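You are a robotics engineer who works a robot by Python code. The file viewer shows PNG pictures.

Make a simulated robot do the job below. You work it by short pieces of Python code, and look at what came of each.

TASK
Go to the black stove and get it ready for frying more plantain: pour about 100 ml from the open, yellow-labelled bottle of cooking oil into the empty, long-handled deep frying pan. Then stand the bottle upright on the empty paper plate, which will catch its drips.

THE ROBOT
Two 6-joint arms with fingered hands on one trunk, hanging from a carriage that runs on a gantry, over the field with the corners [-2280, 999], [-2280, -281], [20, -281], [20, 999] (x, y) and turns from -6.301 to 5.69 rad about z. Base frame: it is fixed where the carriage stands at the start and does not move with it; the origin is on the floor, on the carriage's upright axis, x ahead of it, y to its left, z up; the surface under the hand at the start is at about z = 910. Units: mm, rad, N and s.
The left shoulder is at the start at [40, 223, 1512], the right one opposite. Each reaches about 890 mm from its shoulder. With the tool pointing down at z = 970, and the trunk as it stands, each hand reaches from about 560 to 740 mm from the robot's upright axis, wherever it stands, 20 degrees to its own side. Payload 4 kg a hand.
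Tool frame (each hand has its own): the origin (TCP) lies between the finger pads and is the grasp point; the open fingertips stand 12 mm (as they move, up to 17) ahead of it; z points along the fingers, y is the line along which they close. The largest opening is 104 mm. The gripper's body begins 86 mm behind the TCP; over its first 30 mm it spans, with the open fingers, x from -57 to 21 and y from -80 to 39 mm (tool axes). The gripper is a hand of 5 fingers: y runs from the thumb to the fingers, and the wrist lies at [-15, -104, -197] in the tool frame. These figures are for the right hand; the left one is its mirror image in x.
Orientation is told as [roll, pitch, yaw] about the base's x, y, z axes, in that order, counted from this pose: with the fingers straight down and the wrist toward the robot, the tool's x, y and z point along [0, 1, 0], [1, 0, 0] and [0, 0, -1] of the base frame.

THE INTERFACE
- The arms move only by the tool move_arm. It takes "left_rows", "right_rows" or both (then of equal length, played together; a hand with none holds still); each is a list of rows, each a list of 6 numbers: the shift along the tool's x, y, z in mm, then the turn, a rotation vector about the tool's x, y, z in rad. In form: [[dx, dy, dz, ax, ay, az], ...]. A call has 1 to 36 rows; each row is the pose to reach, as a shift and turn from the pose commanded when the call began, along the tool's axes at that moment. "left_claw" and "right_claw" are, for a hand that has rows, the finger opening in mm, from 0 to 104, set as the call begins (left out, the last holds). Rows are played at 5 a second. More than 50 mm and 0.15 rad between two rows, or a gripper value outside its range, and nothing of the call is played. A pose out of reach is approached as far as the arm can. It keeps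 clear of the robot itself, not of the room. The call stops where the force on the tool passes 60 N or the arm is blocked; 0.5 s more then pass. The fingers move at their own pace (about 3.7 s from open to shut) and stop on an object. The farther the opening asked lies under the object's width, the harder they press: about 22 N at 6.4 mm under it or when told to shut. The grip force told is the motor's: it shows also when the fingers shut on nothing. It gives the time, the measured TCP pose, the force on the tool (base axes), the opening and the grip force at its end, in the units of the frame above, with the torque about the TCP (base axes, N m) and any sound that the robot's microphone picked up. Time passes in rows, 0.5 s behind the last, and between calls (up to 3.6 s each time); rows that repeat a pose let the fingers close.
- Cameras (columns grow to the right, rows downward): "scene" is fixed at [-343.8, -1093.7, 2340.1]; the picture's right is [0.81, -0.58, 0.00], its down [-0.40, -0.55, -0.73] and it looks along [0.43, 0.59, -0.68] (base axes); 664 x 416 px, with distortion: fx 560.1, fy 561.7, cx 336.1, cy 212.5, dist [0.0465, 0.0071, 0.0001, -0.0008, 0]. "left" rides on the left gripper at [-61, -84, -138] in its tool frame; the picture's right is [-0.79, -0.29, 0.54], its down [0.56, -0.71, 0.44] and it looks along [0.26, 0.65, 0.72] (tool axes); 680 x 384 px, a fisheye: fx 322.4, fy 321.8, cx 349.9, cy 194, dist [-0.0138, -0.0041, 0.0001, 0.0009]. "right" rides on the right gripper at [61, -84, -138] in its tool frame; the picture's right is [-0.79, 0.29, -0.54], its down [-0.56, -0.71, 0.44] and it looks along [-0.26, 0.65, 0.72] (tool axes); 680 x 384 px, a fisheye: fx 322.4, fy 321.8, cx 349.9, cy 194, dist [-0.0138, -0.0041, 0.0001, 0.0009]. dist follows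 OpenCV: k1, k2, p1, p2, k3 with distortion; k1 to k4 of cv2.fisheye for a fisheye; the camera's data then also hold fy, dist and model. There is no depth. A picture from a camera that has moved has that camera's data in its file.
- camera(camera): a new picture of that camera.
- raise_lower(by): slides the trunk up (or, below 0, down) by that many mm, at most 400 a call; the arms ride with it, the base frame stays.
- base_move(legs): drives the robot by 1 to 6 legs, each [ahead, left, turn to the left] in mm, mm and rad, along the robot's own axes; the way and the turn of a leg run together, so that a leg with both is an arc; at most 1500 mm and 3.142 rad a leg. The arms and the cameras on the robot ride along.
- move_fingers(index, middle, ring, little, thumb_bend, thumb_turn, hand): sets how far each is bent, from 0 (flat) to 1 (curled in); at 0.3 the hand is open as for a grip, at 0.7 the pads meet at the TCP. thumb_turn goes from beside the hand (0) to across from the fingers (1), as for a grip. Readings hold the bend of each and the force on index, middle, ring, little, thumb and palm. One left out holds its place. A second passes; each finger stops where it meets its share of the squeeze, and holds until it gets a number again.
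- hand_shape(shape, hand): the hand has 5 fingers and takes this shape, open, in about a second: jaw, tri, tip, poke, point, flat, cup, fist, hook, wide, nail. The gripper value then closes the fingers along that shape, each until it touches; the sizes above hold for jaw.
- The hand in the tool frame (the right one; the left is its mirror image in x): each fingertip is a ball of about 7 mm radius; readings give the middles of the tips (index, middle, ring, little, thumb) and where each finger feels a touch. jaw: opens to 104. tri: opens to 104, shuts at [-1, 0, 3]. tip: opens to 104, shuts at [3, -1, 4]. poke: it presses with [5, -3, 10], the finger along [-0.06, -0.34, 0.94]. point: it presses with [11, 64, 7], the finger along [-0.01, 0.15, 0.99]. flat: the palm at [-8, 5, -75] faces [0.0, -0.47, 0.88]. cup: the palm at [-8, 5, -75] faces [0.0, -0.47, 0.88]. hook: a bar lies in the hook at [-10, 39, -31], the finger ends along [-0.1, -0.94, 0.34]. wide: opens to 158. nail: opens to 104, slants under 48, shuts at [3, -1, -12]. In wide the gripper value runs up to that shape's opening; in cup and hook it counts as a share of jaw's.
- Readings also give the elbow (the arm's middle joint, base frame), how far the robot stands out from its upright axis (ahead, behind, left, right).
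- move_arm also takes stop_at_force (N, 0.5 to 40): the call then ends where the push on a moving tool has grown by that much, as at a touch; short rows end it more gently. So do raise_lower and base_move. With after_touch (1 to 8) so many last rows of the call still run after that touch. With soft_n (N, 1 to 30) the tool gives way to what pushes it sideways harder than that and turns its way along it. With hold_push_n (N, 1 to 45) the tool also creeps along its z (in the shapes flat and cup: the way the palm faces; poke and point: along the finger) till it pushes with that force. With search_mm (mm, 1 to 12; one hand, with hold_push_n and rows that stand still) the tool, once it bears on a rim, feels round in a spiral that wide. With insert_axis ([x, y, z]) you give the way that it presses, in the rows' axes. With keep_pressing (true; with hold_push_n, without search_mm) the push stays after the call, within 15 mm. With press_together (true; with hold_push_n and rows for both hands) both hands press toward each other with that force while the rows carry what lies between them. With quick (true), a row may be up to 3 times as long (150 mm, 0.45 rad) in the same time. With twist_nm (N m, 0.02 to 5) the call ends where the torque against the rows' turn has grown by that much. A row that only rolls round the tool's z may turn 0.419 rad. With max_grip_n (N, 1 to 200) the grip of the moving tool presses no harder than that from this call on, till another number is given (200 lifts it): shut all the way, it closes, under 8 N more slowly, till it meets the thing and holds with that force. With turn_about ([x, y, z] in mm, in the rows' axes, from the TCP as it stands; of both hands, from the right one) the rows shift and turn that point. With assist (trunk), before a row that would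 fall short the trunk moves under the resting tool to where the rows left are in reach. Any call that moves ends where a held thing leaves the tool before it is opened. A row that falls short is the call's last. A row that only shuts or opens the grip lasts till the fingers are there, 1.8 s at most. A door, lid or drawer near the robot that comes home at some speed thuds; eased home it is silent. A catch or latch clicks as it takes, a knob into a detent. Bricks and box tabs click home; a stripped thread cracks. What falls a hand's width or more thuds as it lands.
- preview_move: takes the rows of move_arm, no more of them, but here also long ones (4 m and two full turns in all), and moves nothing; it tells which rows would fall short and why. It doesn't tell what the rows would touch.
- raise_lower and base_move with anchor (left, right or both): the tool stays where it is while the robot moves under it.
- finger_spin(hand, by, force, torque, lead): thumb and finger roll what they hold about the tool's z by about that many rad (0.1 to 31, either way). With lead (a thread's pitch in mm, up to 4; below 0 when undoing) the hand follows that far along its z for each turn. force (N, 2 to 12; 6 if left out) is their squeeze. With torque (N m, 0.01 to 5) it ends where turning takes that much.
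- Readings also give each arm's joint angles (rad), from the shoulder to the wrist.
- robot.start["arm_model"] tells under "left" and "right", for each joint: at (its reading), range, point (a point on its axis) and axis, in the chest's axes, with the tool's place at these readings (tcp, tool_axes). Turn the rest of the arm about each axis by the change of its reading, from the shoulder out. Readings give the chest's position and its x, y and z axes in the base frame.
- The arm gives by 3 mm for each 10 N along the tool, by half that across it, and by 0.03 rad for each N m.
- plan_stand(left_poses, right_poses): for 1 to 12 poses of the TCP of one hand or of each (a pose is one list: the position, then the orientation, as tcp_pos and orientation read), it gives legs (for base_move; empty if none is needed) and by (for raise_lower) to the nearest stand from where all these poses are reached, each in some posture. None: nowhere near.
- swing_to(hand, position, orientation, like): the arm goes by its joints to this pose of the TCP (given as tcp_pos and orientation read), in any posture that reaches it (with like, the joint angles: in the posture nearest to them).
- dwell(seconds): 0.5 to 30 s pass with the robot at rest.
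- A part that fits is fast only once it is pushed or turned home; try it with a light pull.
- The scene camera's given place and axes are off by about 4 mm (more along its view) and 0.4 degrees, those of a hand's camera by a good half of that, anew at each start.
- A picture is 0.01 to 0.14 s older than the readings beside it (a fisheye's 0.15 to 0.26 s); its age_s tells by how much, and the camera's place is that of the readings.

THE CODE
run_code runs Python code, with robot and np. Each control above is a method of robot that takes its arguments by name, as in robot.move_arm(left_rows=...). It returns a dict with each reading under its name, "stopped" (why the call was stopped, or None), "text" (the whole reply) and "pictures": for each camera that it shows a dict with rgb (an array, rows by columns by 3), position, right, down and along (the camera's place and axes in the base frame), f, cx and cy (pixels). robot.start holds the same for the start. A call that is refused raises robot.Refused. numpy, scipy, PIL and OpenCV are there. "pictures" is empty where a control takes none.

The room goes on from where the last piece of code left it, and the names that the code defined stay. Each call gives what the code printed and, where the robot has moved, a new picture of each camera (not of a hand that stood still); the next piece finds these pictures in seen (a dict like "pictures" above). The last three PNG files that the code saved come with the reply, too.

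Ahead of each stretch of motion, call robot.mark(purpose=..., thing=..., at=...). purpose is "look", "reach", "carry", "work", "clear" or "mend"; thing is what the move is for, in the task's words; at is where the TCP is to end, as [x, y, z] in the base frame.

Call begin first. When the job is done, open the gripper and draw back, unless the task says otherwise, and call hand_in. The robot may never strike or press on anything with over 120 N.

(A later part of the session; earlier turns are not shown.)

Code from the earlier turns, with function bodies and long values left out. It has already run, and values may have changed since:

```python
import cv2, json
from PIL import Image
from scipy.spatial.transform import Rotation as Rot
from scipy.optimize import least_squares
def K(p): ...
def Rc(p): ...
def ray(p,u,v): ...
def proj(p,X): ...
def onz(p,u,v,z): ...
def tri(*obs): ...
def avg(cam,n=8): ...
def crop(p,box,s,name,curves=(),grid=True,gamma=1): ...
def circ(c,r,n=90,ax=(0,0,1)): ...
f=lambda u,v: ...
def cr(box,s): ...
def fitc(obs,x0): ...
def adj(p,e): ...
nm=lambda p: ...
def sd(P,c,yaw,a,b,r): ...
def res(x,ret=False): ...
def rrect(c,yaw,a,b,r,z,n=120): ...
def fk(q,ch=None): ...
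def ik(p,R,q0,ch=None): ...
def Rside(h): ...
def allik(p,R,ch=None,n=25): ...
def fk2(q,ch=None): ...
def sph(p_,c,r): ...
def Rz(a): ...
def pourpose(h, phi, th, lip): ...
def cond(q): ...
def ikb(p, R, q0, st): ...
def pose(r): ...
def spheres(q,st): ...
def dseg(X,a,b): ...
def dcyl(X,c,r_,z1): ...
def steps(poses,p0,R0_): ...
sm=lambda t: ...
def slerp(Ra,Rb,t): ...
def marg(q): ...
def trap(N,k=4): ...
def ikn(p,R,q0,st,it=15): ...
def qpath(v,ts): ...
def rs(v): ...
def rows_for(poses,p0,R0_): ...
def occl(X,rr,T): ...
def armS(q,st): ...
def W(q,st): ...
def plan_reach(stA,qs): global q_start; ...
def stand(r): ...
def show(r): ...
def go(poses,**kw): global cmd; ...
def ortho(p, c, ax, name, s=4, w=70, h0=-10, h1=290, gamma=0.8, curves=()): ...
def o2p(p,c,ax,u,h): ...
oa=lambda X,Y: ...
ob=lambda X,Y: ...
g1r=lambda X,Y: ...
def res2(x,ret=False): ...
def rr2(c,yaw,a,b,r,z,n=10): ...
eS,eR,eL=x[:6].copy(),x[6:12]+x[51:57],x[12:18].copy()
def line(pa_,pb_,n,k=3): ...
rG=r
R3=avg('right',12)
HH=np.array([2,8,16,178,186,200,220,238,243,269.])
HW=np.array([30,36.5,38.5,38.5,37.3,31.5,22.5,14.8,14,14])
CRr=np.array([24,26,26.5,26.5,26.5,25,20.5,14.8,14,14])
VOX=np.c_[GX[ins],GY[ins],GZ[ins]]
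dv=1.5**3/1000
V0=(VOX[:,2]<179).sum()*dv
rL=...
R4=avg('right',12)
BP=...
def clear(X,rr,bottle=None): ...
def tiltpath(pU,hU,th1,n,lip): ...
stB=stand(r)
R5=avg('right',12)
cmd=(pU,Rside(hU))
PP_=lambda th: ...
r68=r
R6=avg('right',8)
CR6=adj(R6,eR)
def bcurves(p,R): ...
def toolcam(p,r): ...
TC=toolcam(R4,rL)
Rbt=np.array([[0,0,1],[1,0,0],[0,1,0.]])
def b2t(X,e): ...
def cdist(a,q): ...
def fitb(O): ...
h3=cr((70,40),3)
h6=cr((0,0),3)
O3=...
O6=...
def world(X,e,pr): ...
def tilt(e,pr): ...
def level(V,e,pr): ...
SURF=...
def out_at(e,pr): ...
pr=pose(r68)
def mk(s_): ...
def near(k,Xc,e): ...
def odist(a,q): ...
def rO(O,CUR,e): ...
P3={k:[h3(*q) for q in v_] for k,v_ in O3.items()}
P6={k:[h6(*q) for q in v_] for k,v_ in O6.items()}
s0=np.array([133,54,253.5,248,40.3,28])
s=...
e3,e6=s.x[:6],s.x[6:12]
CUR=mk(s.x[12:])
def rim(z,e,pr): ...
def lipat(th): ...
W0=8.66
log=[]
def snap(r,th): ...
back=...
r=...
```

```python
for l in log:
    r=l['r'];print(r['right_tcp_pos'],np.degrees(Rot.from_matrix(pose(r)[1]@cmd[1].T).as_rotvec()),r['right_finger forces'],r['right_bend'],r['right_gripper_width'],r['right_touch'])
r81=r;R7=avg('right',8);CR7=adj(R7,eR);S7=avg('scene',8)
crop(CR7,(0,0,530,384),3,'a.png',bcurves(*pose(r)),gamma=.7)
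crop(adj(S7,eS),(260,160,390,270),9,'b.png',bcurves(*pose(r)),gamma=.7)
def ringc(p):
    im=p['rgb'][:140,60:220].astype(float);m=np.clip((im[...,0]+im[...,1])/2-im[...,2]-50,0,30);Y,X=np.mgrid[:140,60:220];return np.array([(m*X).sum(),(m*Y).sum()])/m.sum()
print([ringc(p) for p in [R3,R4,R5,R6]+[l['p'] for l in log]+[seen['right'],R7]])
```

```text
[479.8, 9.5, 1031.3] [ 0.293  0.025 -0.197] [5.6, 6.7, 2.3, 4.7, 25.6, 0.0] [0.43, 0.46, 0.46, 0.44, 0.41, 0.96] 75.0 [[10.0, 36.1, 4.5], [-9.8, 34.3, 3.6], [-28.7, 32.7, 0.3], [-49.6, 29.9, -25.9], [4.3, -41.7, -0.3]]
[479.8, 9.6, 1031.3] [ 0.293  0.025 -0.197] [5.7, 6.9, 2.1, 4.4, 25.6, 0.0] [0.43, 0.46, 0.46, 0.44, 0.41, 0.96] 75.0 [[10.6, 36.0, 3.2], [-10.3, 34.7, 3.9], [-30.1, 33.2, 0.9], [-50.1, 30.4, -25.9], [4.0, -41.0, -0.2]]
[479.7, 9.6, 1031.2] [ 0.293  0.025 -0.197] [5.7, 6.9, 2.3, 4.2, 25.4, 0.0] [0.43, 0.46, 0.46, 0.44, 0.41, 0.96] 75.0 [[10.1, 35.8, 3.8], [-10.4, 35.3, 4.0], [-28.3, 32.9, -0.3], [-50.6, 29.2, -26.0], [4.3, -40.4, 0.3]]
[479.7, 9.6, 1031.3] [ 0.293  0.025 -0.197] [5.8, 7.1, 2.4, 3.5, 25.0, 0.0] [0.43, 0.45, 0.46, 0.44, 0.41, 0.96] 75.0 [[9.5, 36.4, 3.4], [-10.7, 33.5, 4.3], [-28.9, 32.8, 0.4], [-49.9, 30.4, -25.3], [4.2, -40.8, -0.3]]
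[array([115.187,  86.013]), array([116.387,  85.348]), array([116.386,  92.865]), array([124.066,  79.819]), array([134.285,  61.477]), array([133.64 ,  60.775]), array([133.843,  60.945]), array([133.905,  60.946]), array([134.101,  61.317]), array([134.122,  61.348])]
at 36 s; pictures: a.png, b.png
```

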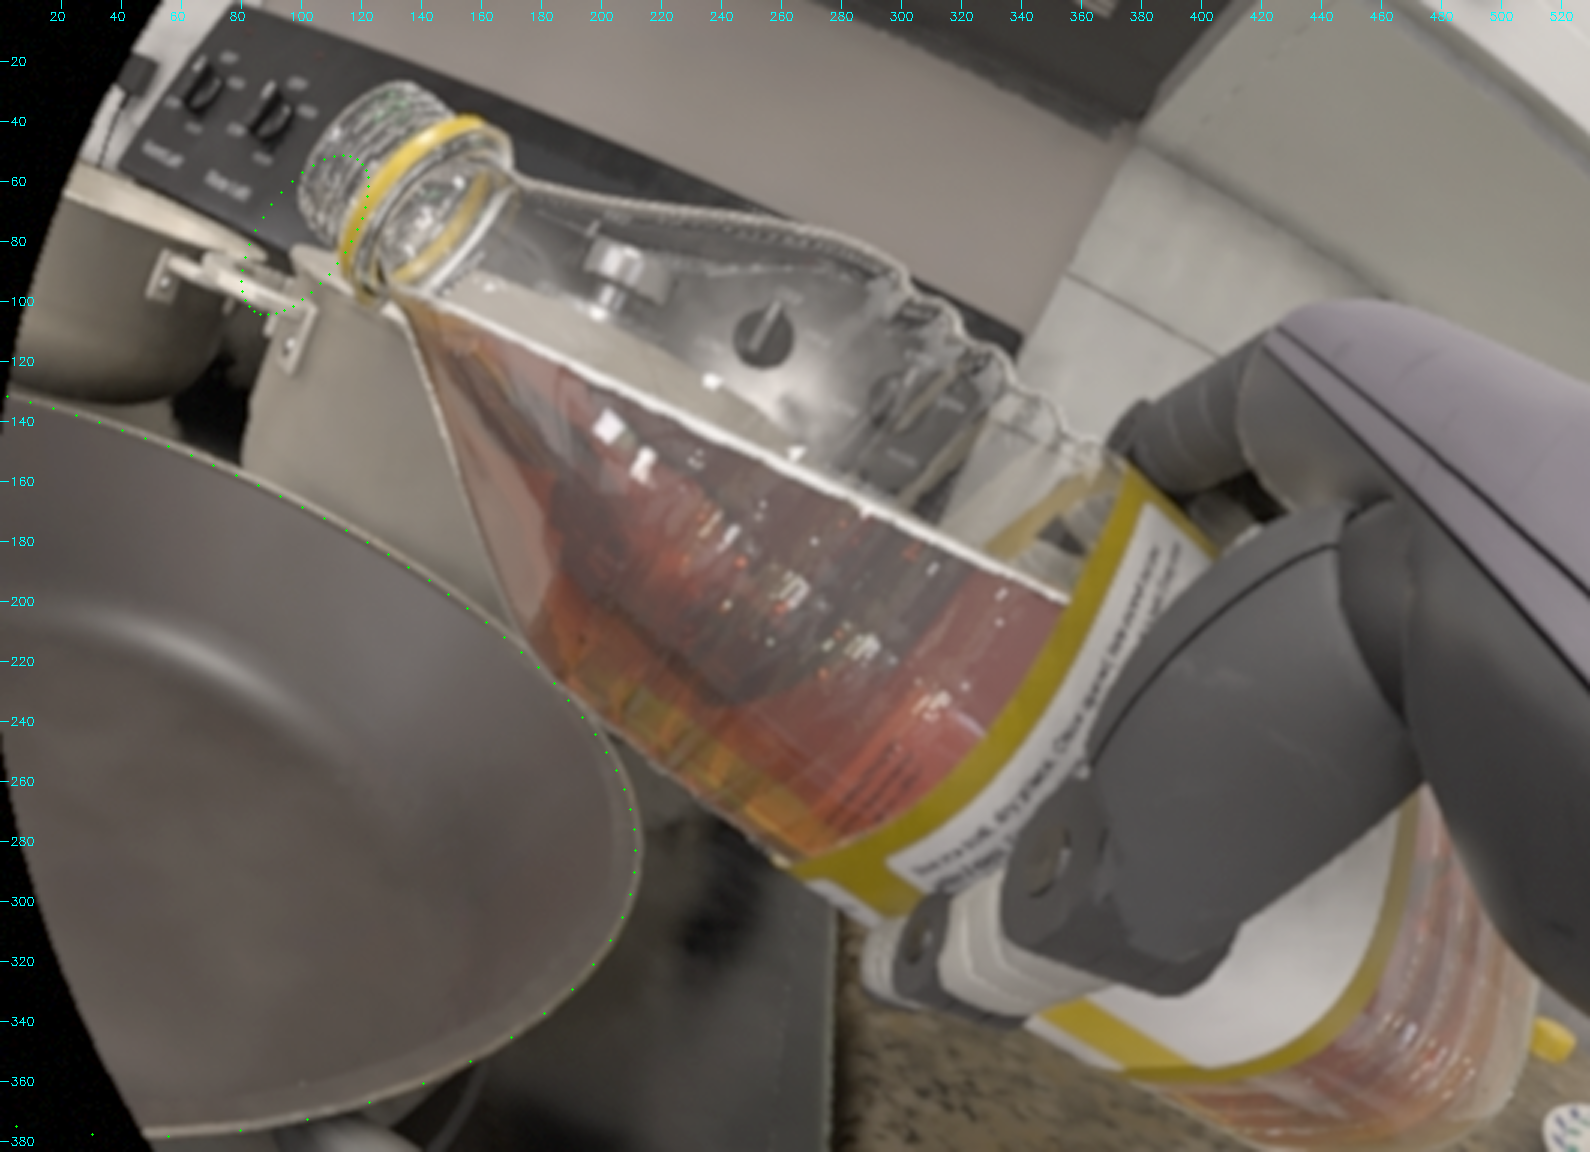

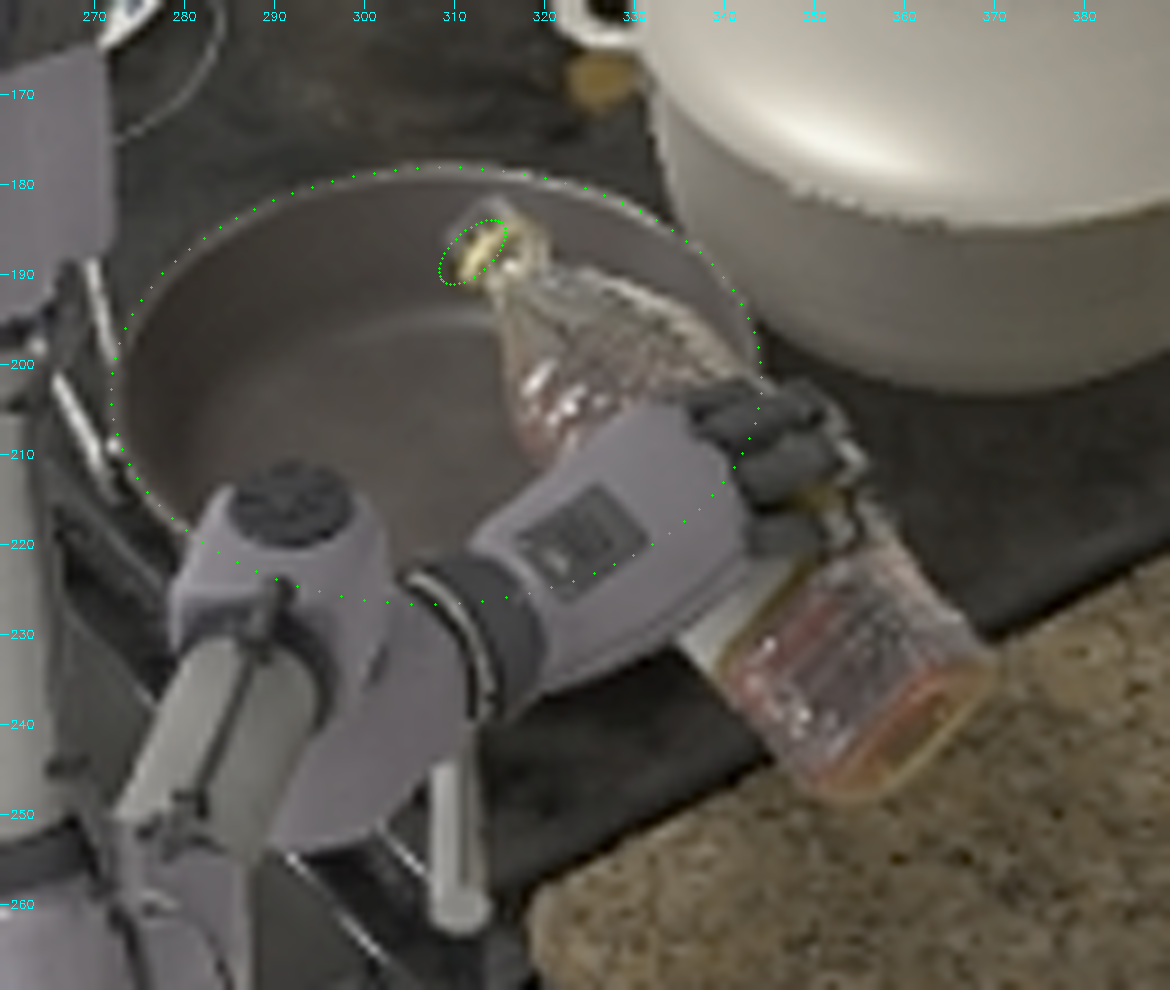

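```python
O7=dict(lt=[(1128,472),(1100,535),(1068,605),(1020,695),(965,768),(900,826),(840,856),(790,868)],lb=[(1419,800),(1406,900),(1378,990),(1335,1042),(1270,1074),(1200,1083),(1130,1072)],ring=[(339,262),(354,207),(392,152),(430,125),(468,116)],mouth=[(298,195),(315,143),(358,100),(402,81)],fl=[(512,160),(378,305),(350,290),(500,133)])
P7={k:[h6(*q) for q in v_] for k,v_ in O7.items()};P3['lb']=P3['lb'][:7];P6['lb']=P6['lb'][:7]
s=least_squares(lambda y:np.r_[rO(P3,mk(y[18:]),y[:6]),rO(P6,mk(y[18:]),y[6:12]),rO(P7,mk(y[18:]),y[12:18]),(y[18:]-s0)/[1.5,2,2,2,.7,2]],np.r_[e3,e6,e6,s0],x_scale='jac',loss='soft_l1')
e3,e6,e7=s.x[:18].reshape(3,6);CUR=mk(s.x[18:]);print(np.std(s.fun),s.x[18:])
for e in(e3,e6,e7):print(e[:3],np.degrees(e[3:]))
pr7=pose(r81);print('tilt',tilt(e3,pose(rG)),tilt(e6,pr),tilt(e7,pr7))
def wcam(p,pr):
    q=dict(TC);q['rgb']=p['rgb'];q['position']=pr[1]@TC['position']+pr[0]
    for k in('right','down','along'):q[k]=pr[1]@TC[k]
    return q
def lev_from(pxs,e,pr):
    # height at which the rays through the near edge of the oil meet the bottle's wall
    c=wcam(R7,pr);o=[]
    Rw=pr[1]@Rot.from_rotvec(e[3:]).as_matrix()@Rbt;Ow=world([0,0,0],e,pr)[0]
    for q in pxs:
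        X=c['position']+np.outer(np.arange(80,260,.25),ray(c,*q));Y=(X-Ow)@Rw;hw=np.interp(Y[:,2],HH,HW);k=np.interp(Y[:,2],HH,CRr)
        m=np.hypot(np.maximum(abs(Y[:,0])-hw+k,0),np.maximum(abs(Y[:,1])-hw+k,0))<k;o.append(X[np.argmax(m),2])
    z=np.mean(o);return np.round(o,1),round((world(VOX,e,pr)[:,2]<z).sum()*dv),world(circ([0,0,269],14),e,pr)[:,2].min().round(1)
print(lev_from([h3(*q) for q in[(400,520),(470,400),(550,285),(620,205)]],e3,pose(rG)))
print(lev_from([h6(*q) for q in[(530,457),(700,494),(900,534),(1050,565)]],e6,pr))
print(lev_from([h6(*q) for q in[(530,358),(700,440),(900,530),(1050,600)]],e7,pr7))
for t in np.arange(81,90):
    P=PP_(t);X=world(BP,e7,P);q,_=ikn(*P,np.array(r81['right_joint angles']),stB);print(t,round(tilt(e7,P),1),round(out_at(e7,P)),world([0,0,269],e7,P).round(),clear(X,0)['pan'],q.round(2))
crop(wcam(R7,pr7),(80,10,400,240),5,'a.png',[(rim(level(V0,e7,pr7),e7,pr7),(0,255,0))]+[(world(c,e7,pr7),(255,0,0)) for c in CUR.values()],gamma=.8)
```

```text
0.7662622525980901 [130.778  51.441 253.287 248.478  39.738  25.603]
[ 1.533  0.555 -3.306] [-0.079 -0.568 -0.043]
[ 1.667  0.557 -2.961] [-0.087  0.655  1.272]
[ 2.416  0.965 -3.643] [-0.988  3.868  3.53 ]
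tilt 0.4154660958207218 66.58883157116179 75.50770627946348
(array([1090.3, 1090.7, 1091.5, 1091.3]), 922, np.float64(1182.8))
(array([1061.4, 1062.3, 1062.5, 1062.4]), 921, np.float64(1080.3))
(array([1057.5, 1058.3, 1058.9, 1058.9]), 898, np.float64(1061.0))
81 75.8 10 [[ 469.  165. 1076.]] 24 [-0.53  0.18  0.    2.01  1.72  0.7  -1.35]
82 76.8 36 [[ 469.  166. 1075.]] 25 [-0.54  0.18  0.    2.02  1.73  0.7  -1.37]
83 77.8 67 [[ 469.  167. 1074.]] 27 [-0.54  0.18  0.    2.03  1.74  0.7  -1.4 ]
84 78.8 103 [[ 469.  167. 1072.]] 27 [-0.54  0.18  0.    2.03  1.75  0.7  -1.43]
85 79.8 142 [[ 469.  168. 1071.]] 28 [-0.54  0.18  0.    2.04  1.75  0.71 -1.45]
86 80.8 184 [[ 469.  168. 1071.]] 30 [-0.54  0.19  0.    2.05  1.77  0.71 -1.49]
87 81.8 229 [[ 469.  169. 1071.]] 32 [-0.54  0.19  0.    2.06  1.78  0.72 -1.52]
88 82.8 277 [[ 469.  169. 1071.]] 34 [-0.54  0.19  0.    2.07  1.79  0.72 -1.55]
89 83.8 327 [[ 469.  170. 1071.]] 36 [-0.54  0.19  0.    2.08  1.8   0.72 -1.58]
at 36 s; pictures: a.png
```

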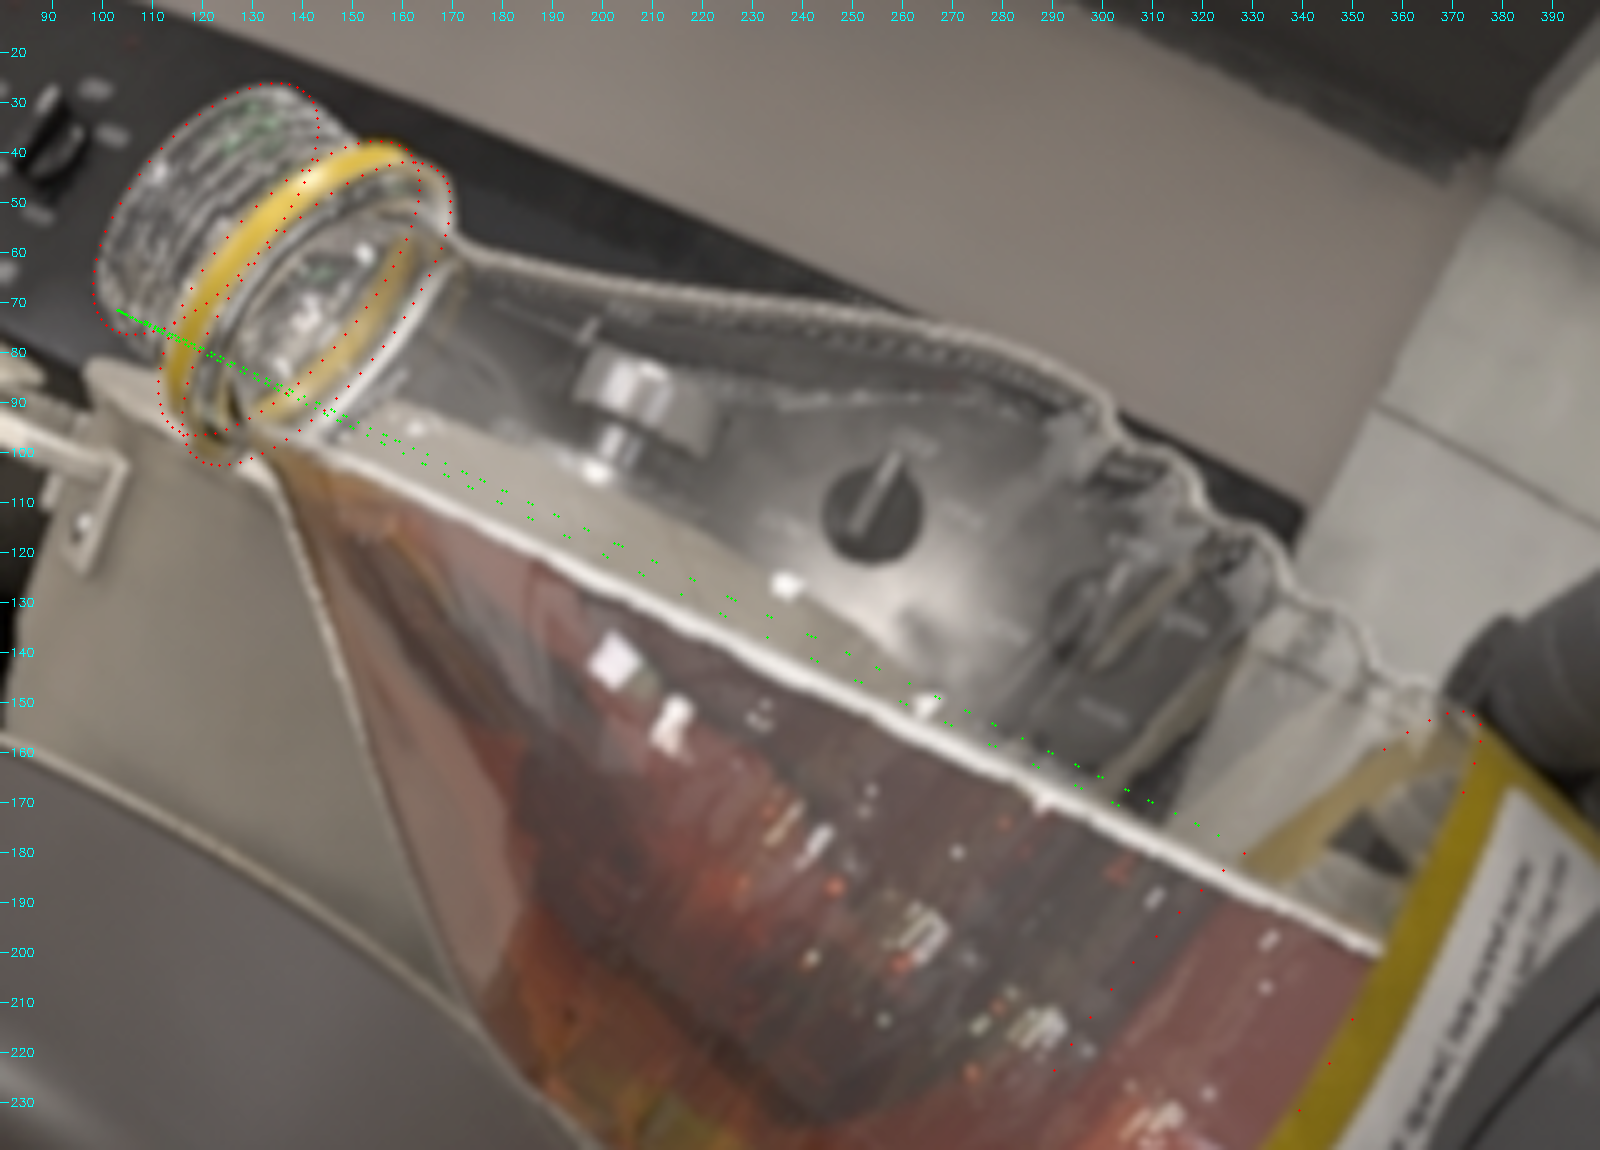

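```python
def lipat(th): return np.array([466,168,np.interp(th,[60,68,75,79,85,92],[1090,1074,1056,1047,1038,1028])])
W0=8.65;log=[]
r=go([PP_(t) for t in (82,83.3,84.6,85.5,86)]);snap(r,86)
back=False
for i in range(3):
    r=robot.dwell(seconds=.9);snap(r,86)
    if W0+r['right_mean force'][2]>.95: back=True;break
if back:
    r=go([PP_(t) for t in (84,81,78,76)]);snap(r,76)
print([ringc(l['p']) for l in log],r['right_finger forces'],r['right_touch'])
Image.fromarray(np.hstack([cv2.resize(l['p']['rgb'][10:364,0:230],None,fx=2,fy=2,interpolation=cv2.INTER_CUBIC) for l in log])).save('a.png')
```

```text
37.5 86 None None [0.5, -0.7, -8.9] [0.1, -0.04, 0.0] []
38.5 86 None [-0.12, 0.23, -8.37] [-0.1, -0.1, -8.9] [0.06, -0.02, 0.0] []
39.5 86 None [-0.04, 0.01, -8.63] [0.2, -0.8, -7.6] [0.06, -0.03, 0.01] []
40.5 86 None [-0.09, 0.11, -8.25] [-0.3, -0.2, -8.5] [0.07, -0.04, 0.02] []
[array([129.658,  66.607]), array([129.38 ,  67.375]), array([130.563,  66.345]), array([131.142,  65.787])] [6.1, 7.1, 2.6, 2.4, 24.4, 0.0] [[9.2, 35.1, 3.4], [-10.3, 34.4, 3.8], [-29.1, 32.6, 0.3], [-50.5, 30.0, -24.8], [3.7, -40.9, 0.0]]
at 41 s; pictures: scene, right, a.png
```

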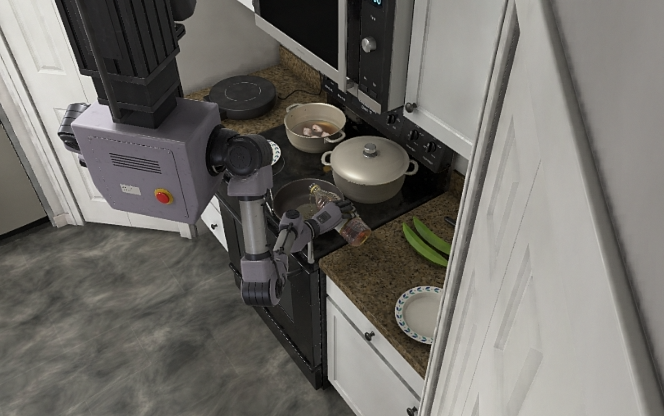

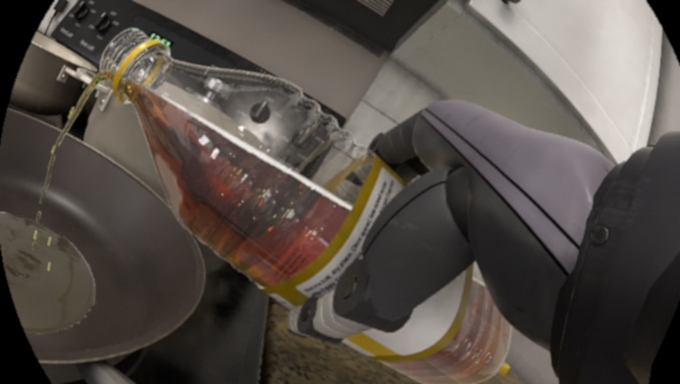

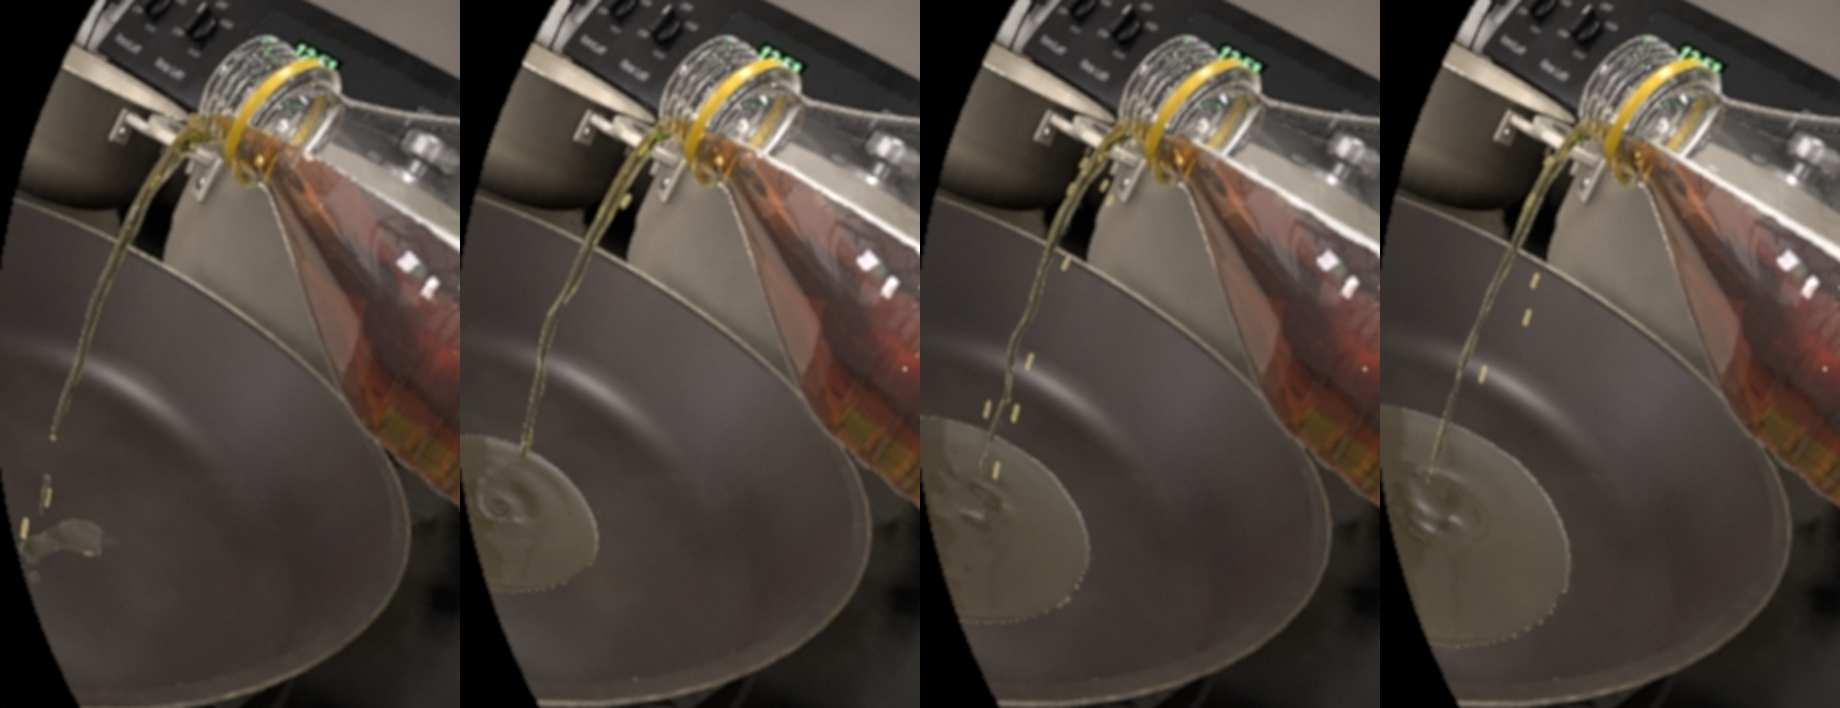

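```python
def edgepx(p,pr,z0):
    c=wcam(p,pr);a=proj(c,rim(z0,e7,pr));k=np.polyfit(a[:,0],a[:,1],2);g=p['rgb'].astype(float)[...,1:].mean(2);o=[]
    for u in range(170,335,6):
        v0=int(np.polyval(k,u));col=g[v0-14:v0+15,u];i=np.argmax(col)
        if col[i]<170:continue
        j=i
        while j<len(col)-1 and col[j]>130:j+=1
        o.append((u,v0-14+j-1+(col[j-1]-130)/max(col[j-1]-col[j],1)))
    return o
def vol(l):
    pr=pose(l['r']);lipz=world(circ([0,0,269],14),e7,pr)[:,2].min()
    zs=lev_from(edgepx(l['p'],pr,lipz+6),e7,pr)[0];z=np.median(zs)
    return len(zs),np.percentile(zs,[25,75])-lipz,round(z-lipz,2),round((world(VOX,e7,pr)[:,2]<z).sum()*dv)
r=robot.dwell(seconds=.9);snap(r,86)
try:
    vs=[vol(l) for l in log]
    for l,a in zip(log,vs):print(l['t'],a,l['r']['right_orientation'])
    est=vs[1][3]+14-vs[-1][3]
except Exception as ex: print(ex);est=0
wt=(W0+r['right_mean force'][2])/.00903;print('level est',est,'weight est',wt)
if (est>95 and wt>70) or wt>125:
    r=go([PP_(t) for t in (84,81,78,76)]);snap(r,76)
pc=np.array([464,192,916.])
ims=[]
for l in log[1:5]:
    crop(wcam(l['p'],pose(l['r'])),(0,10,190,384),3,'t.png',[(circ(pc,k,120),(0,255,0)) for k in(40,60,80,100)],gamma=.7);ims.append(np.array(Image.open('t.png'))[:,:480])
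import os;os.remove('t.png');Image.fromarray(np.hstack(ims)).save('a.png')
```

```text
45.1 86 None [-0.45, -0.02, -8.47] [0.7, 0.4, -8.9] [0.03, -0.08, 0.01] []
37.5 (28, array([7.911, 8.236]), np.float64(8.01), 890) [0.114, -0.847, -0.031]
38.5 (28, array([7.311, 7.611]), np.float64(7.51), 883) [0.114, -0.847, -0.031]
39.5 (28, array([6.686, 7.136]), np.float64(6.91), 874) [0.114, -0.847, -0.031]
40.5 (28, array([6.186, 6.511]), np.float64(6.41), 866) [0.114, -0.847, -0.031]
45.1 (28, array([4.811, 5.211]), np.float64(5.11), 846) [0.114, -0.847, -0.031]
level est 51 weight est 19.933554817275716
at 45 s; pictures: scene, a.png
```

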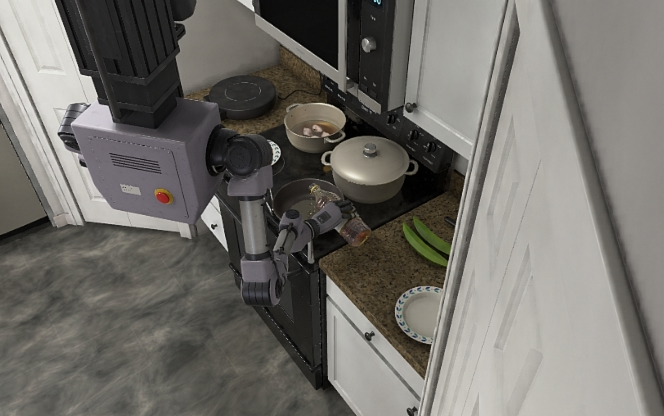

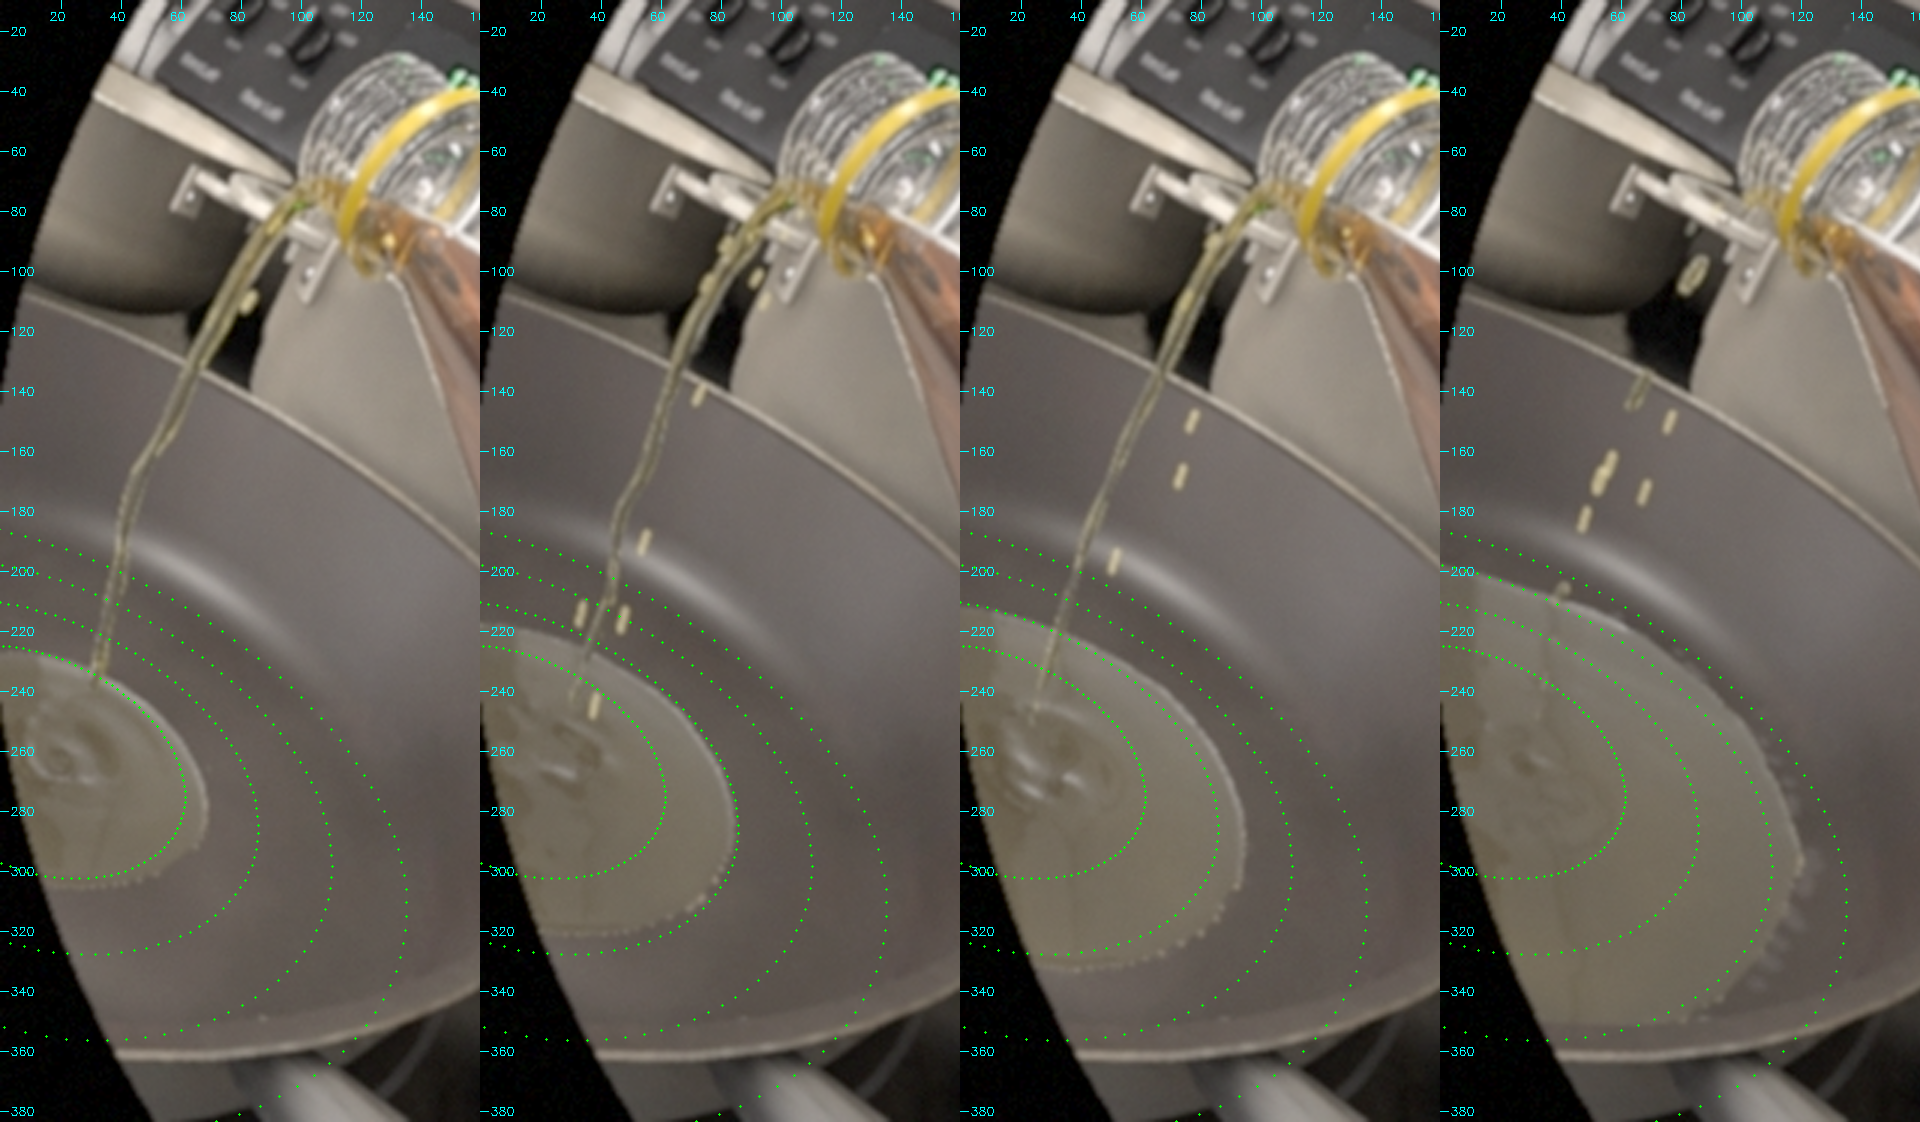

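```python
log1=log;log=[];VS=897.6
r=go([PP_(t) for t in (86.7,87.4)]);snap(r,87.4);tS=r['time_s']
while True:
    try: a=vol(log[-1]);est=VS-a[3];print('   ',a,'poured',est)
    except Exception as ex: print(ex);est=0
    if est>=95.5 or r['time_s']-tS>6.5 or r['stopped']:break
    r=robot.dwell(seconds=.5 if est>80 else .9);snap(r,87.4)
r=go([PP_(t) for t in (85.5,83,81.5,81)]+[PP_(81)]*8);snap(r,81);rP=r;print(r['right_finger forces'],r['right_touch'])
R8=avg('right',8)
Image.fromarray(np.hstack([l['p']['rgb'][10:384,0:230] for l in log])).save('b.png')
crop(wcam(R8,pose(r)),(0,0,530,384),3,'a.png',[(world(c,e7,pose(r)),(255,0,0)) for c in CUR.values()]+[(circ(pc,k,120),(0,255,0)) for k in(100,)],gamma=.7)
```

```text
49.6 87.4 None None [0.8, 0.0, -7.8] [0.07, -0.04, -0.01] []
    (28, array([7.997, 8.622]), np.float64(8.42), 836) poured 61.60000000000002
50.7 87.4 None [-0.05, -0.39, -8.13] [0.4, 0.2, -8.2] [0.09, -0.07, -0.03] []
    (28, array([7.297, 7.847]), np.float64(7.62), 823) poured 74.60000000000002
51.7 87.4 None [-0.19, -0.03, -7.92] [0.9, -0.4, -7.8] [0.09, -0.05, -0.03] []
    (28, array([7.022, 7.422]), np.float64(7.22), 816) poured 81.60000000000002
52.4 87.4 None [0.19, -0.08, -7.51] [-0.2, -0.7, -7.5] [0.08, -0.03, -0.01] []
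    (28, array([6.322, 7.122]), np.float64(6.72), 808) poured 89.60000000000002
53.0 87.4 None [0.03, -0.57, -7.85] [-0.4, -0.6, -7.7] [0.08, -0.06, 0.05] []
    (28, array([6.097, 6.522]), np.float64(6.32), 801) poured 96.60000000000002
55.6 81 None [0.07, 0.11, -7.85] [-0.3, 0.4, -8.0] [0.17, -0.06, -0.02] []
[6.6, 7.2, 2.6, 1.8, 23.7, 0.1] [[10.4, 35.6, 4.7], [-10.5, 34.9, 4.2], [-29.1, 33.5, 0.2], [-49.8, 29.5, -25.0], [3.3, -40.7, 0.1]]
at 56 s; pictures: scene, right, b.png, a.png
```

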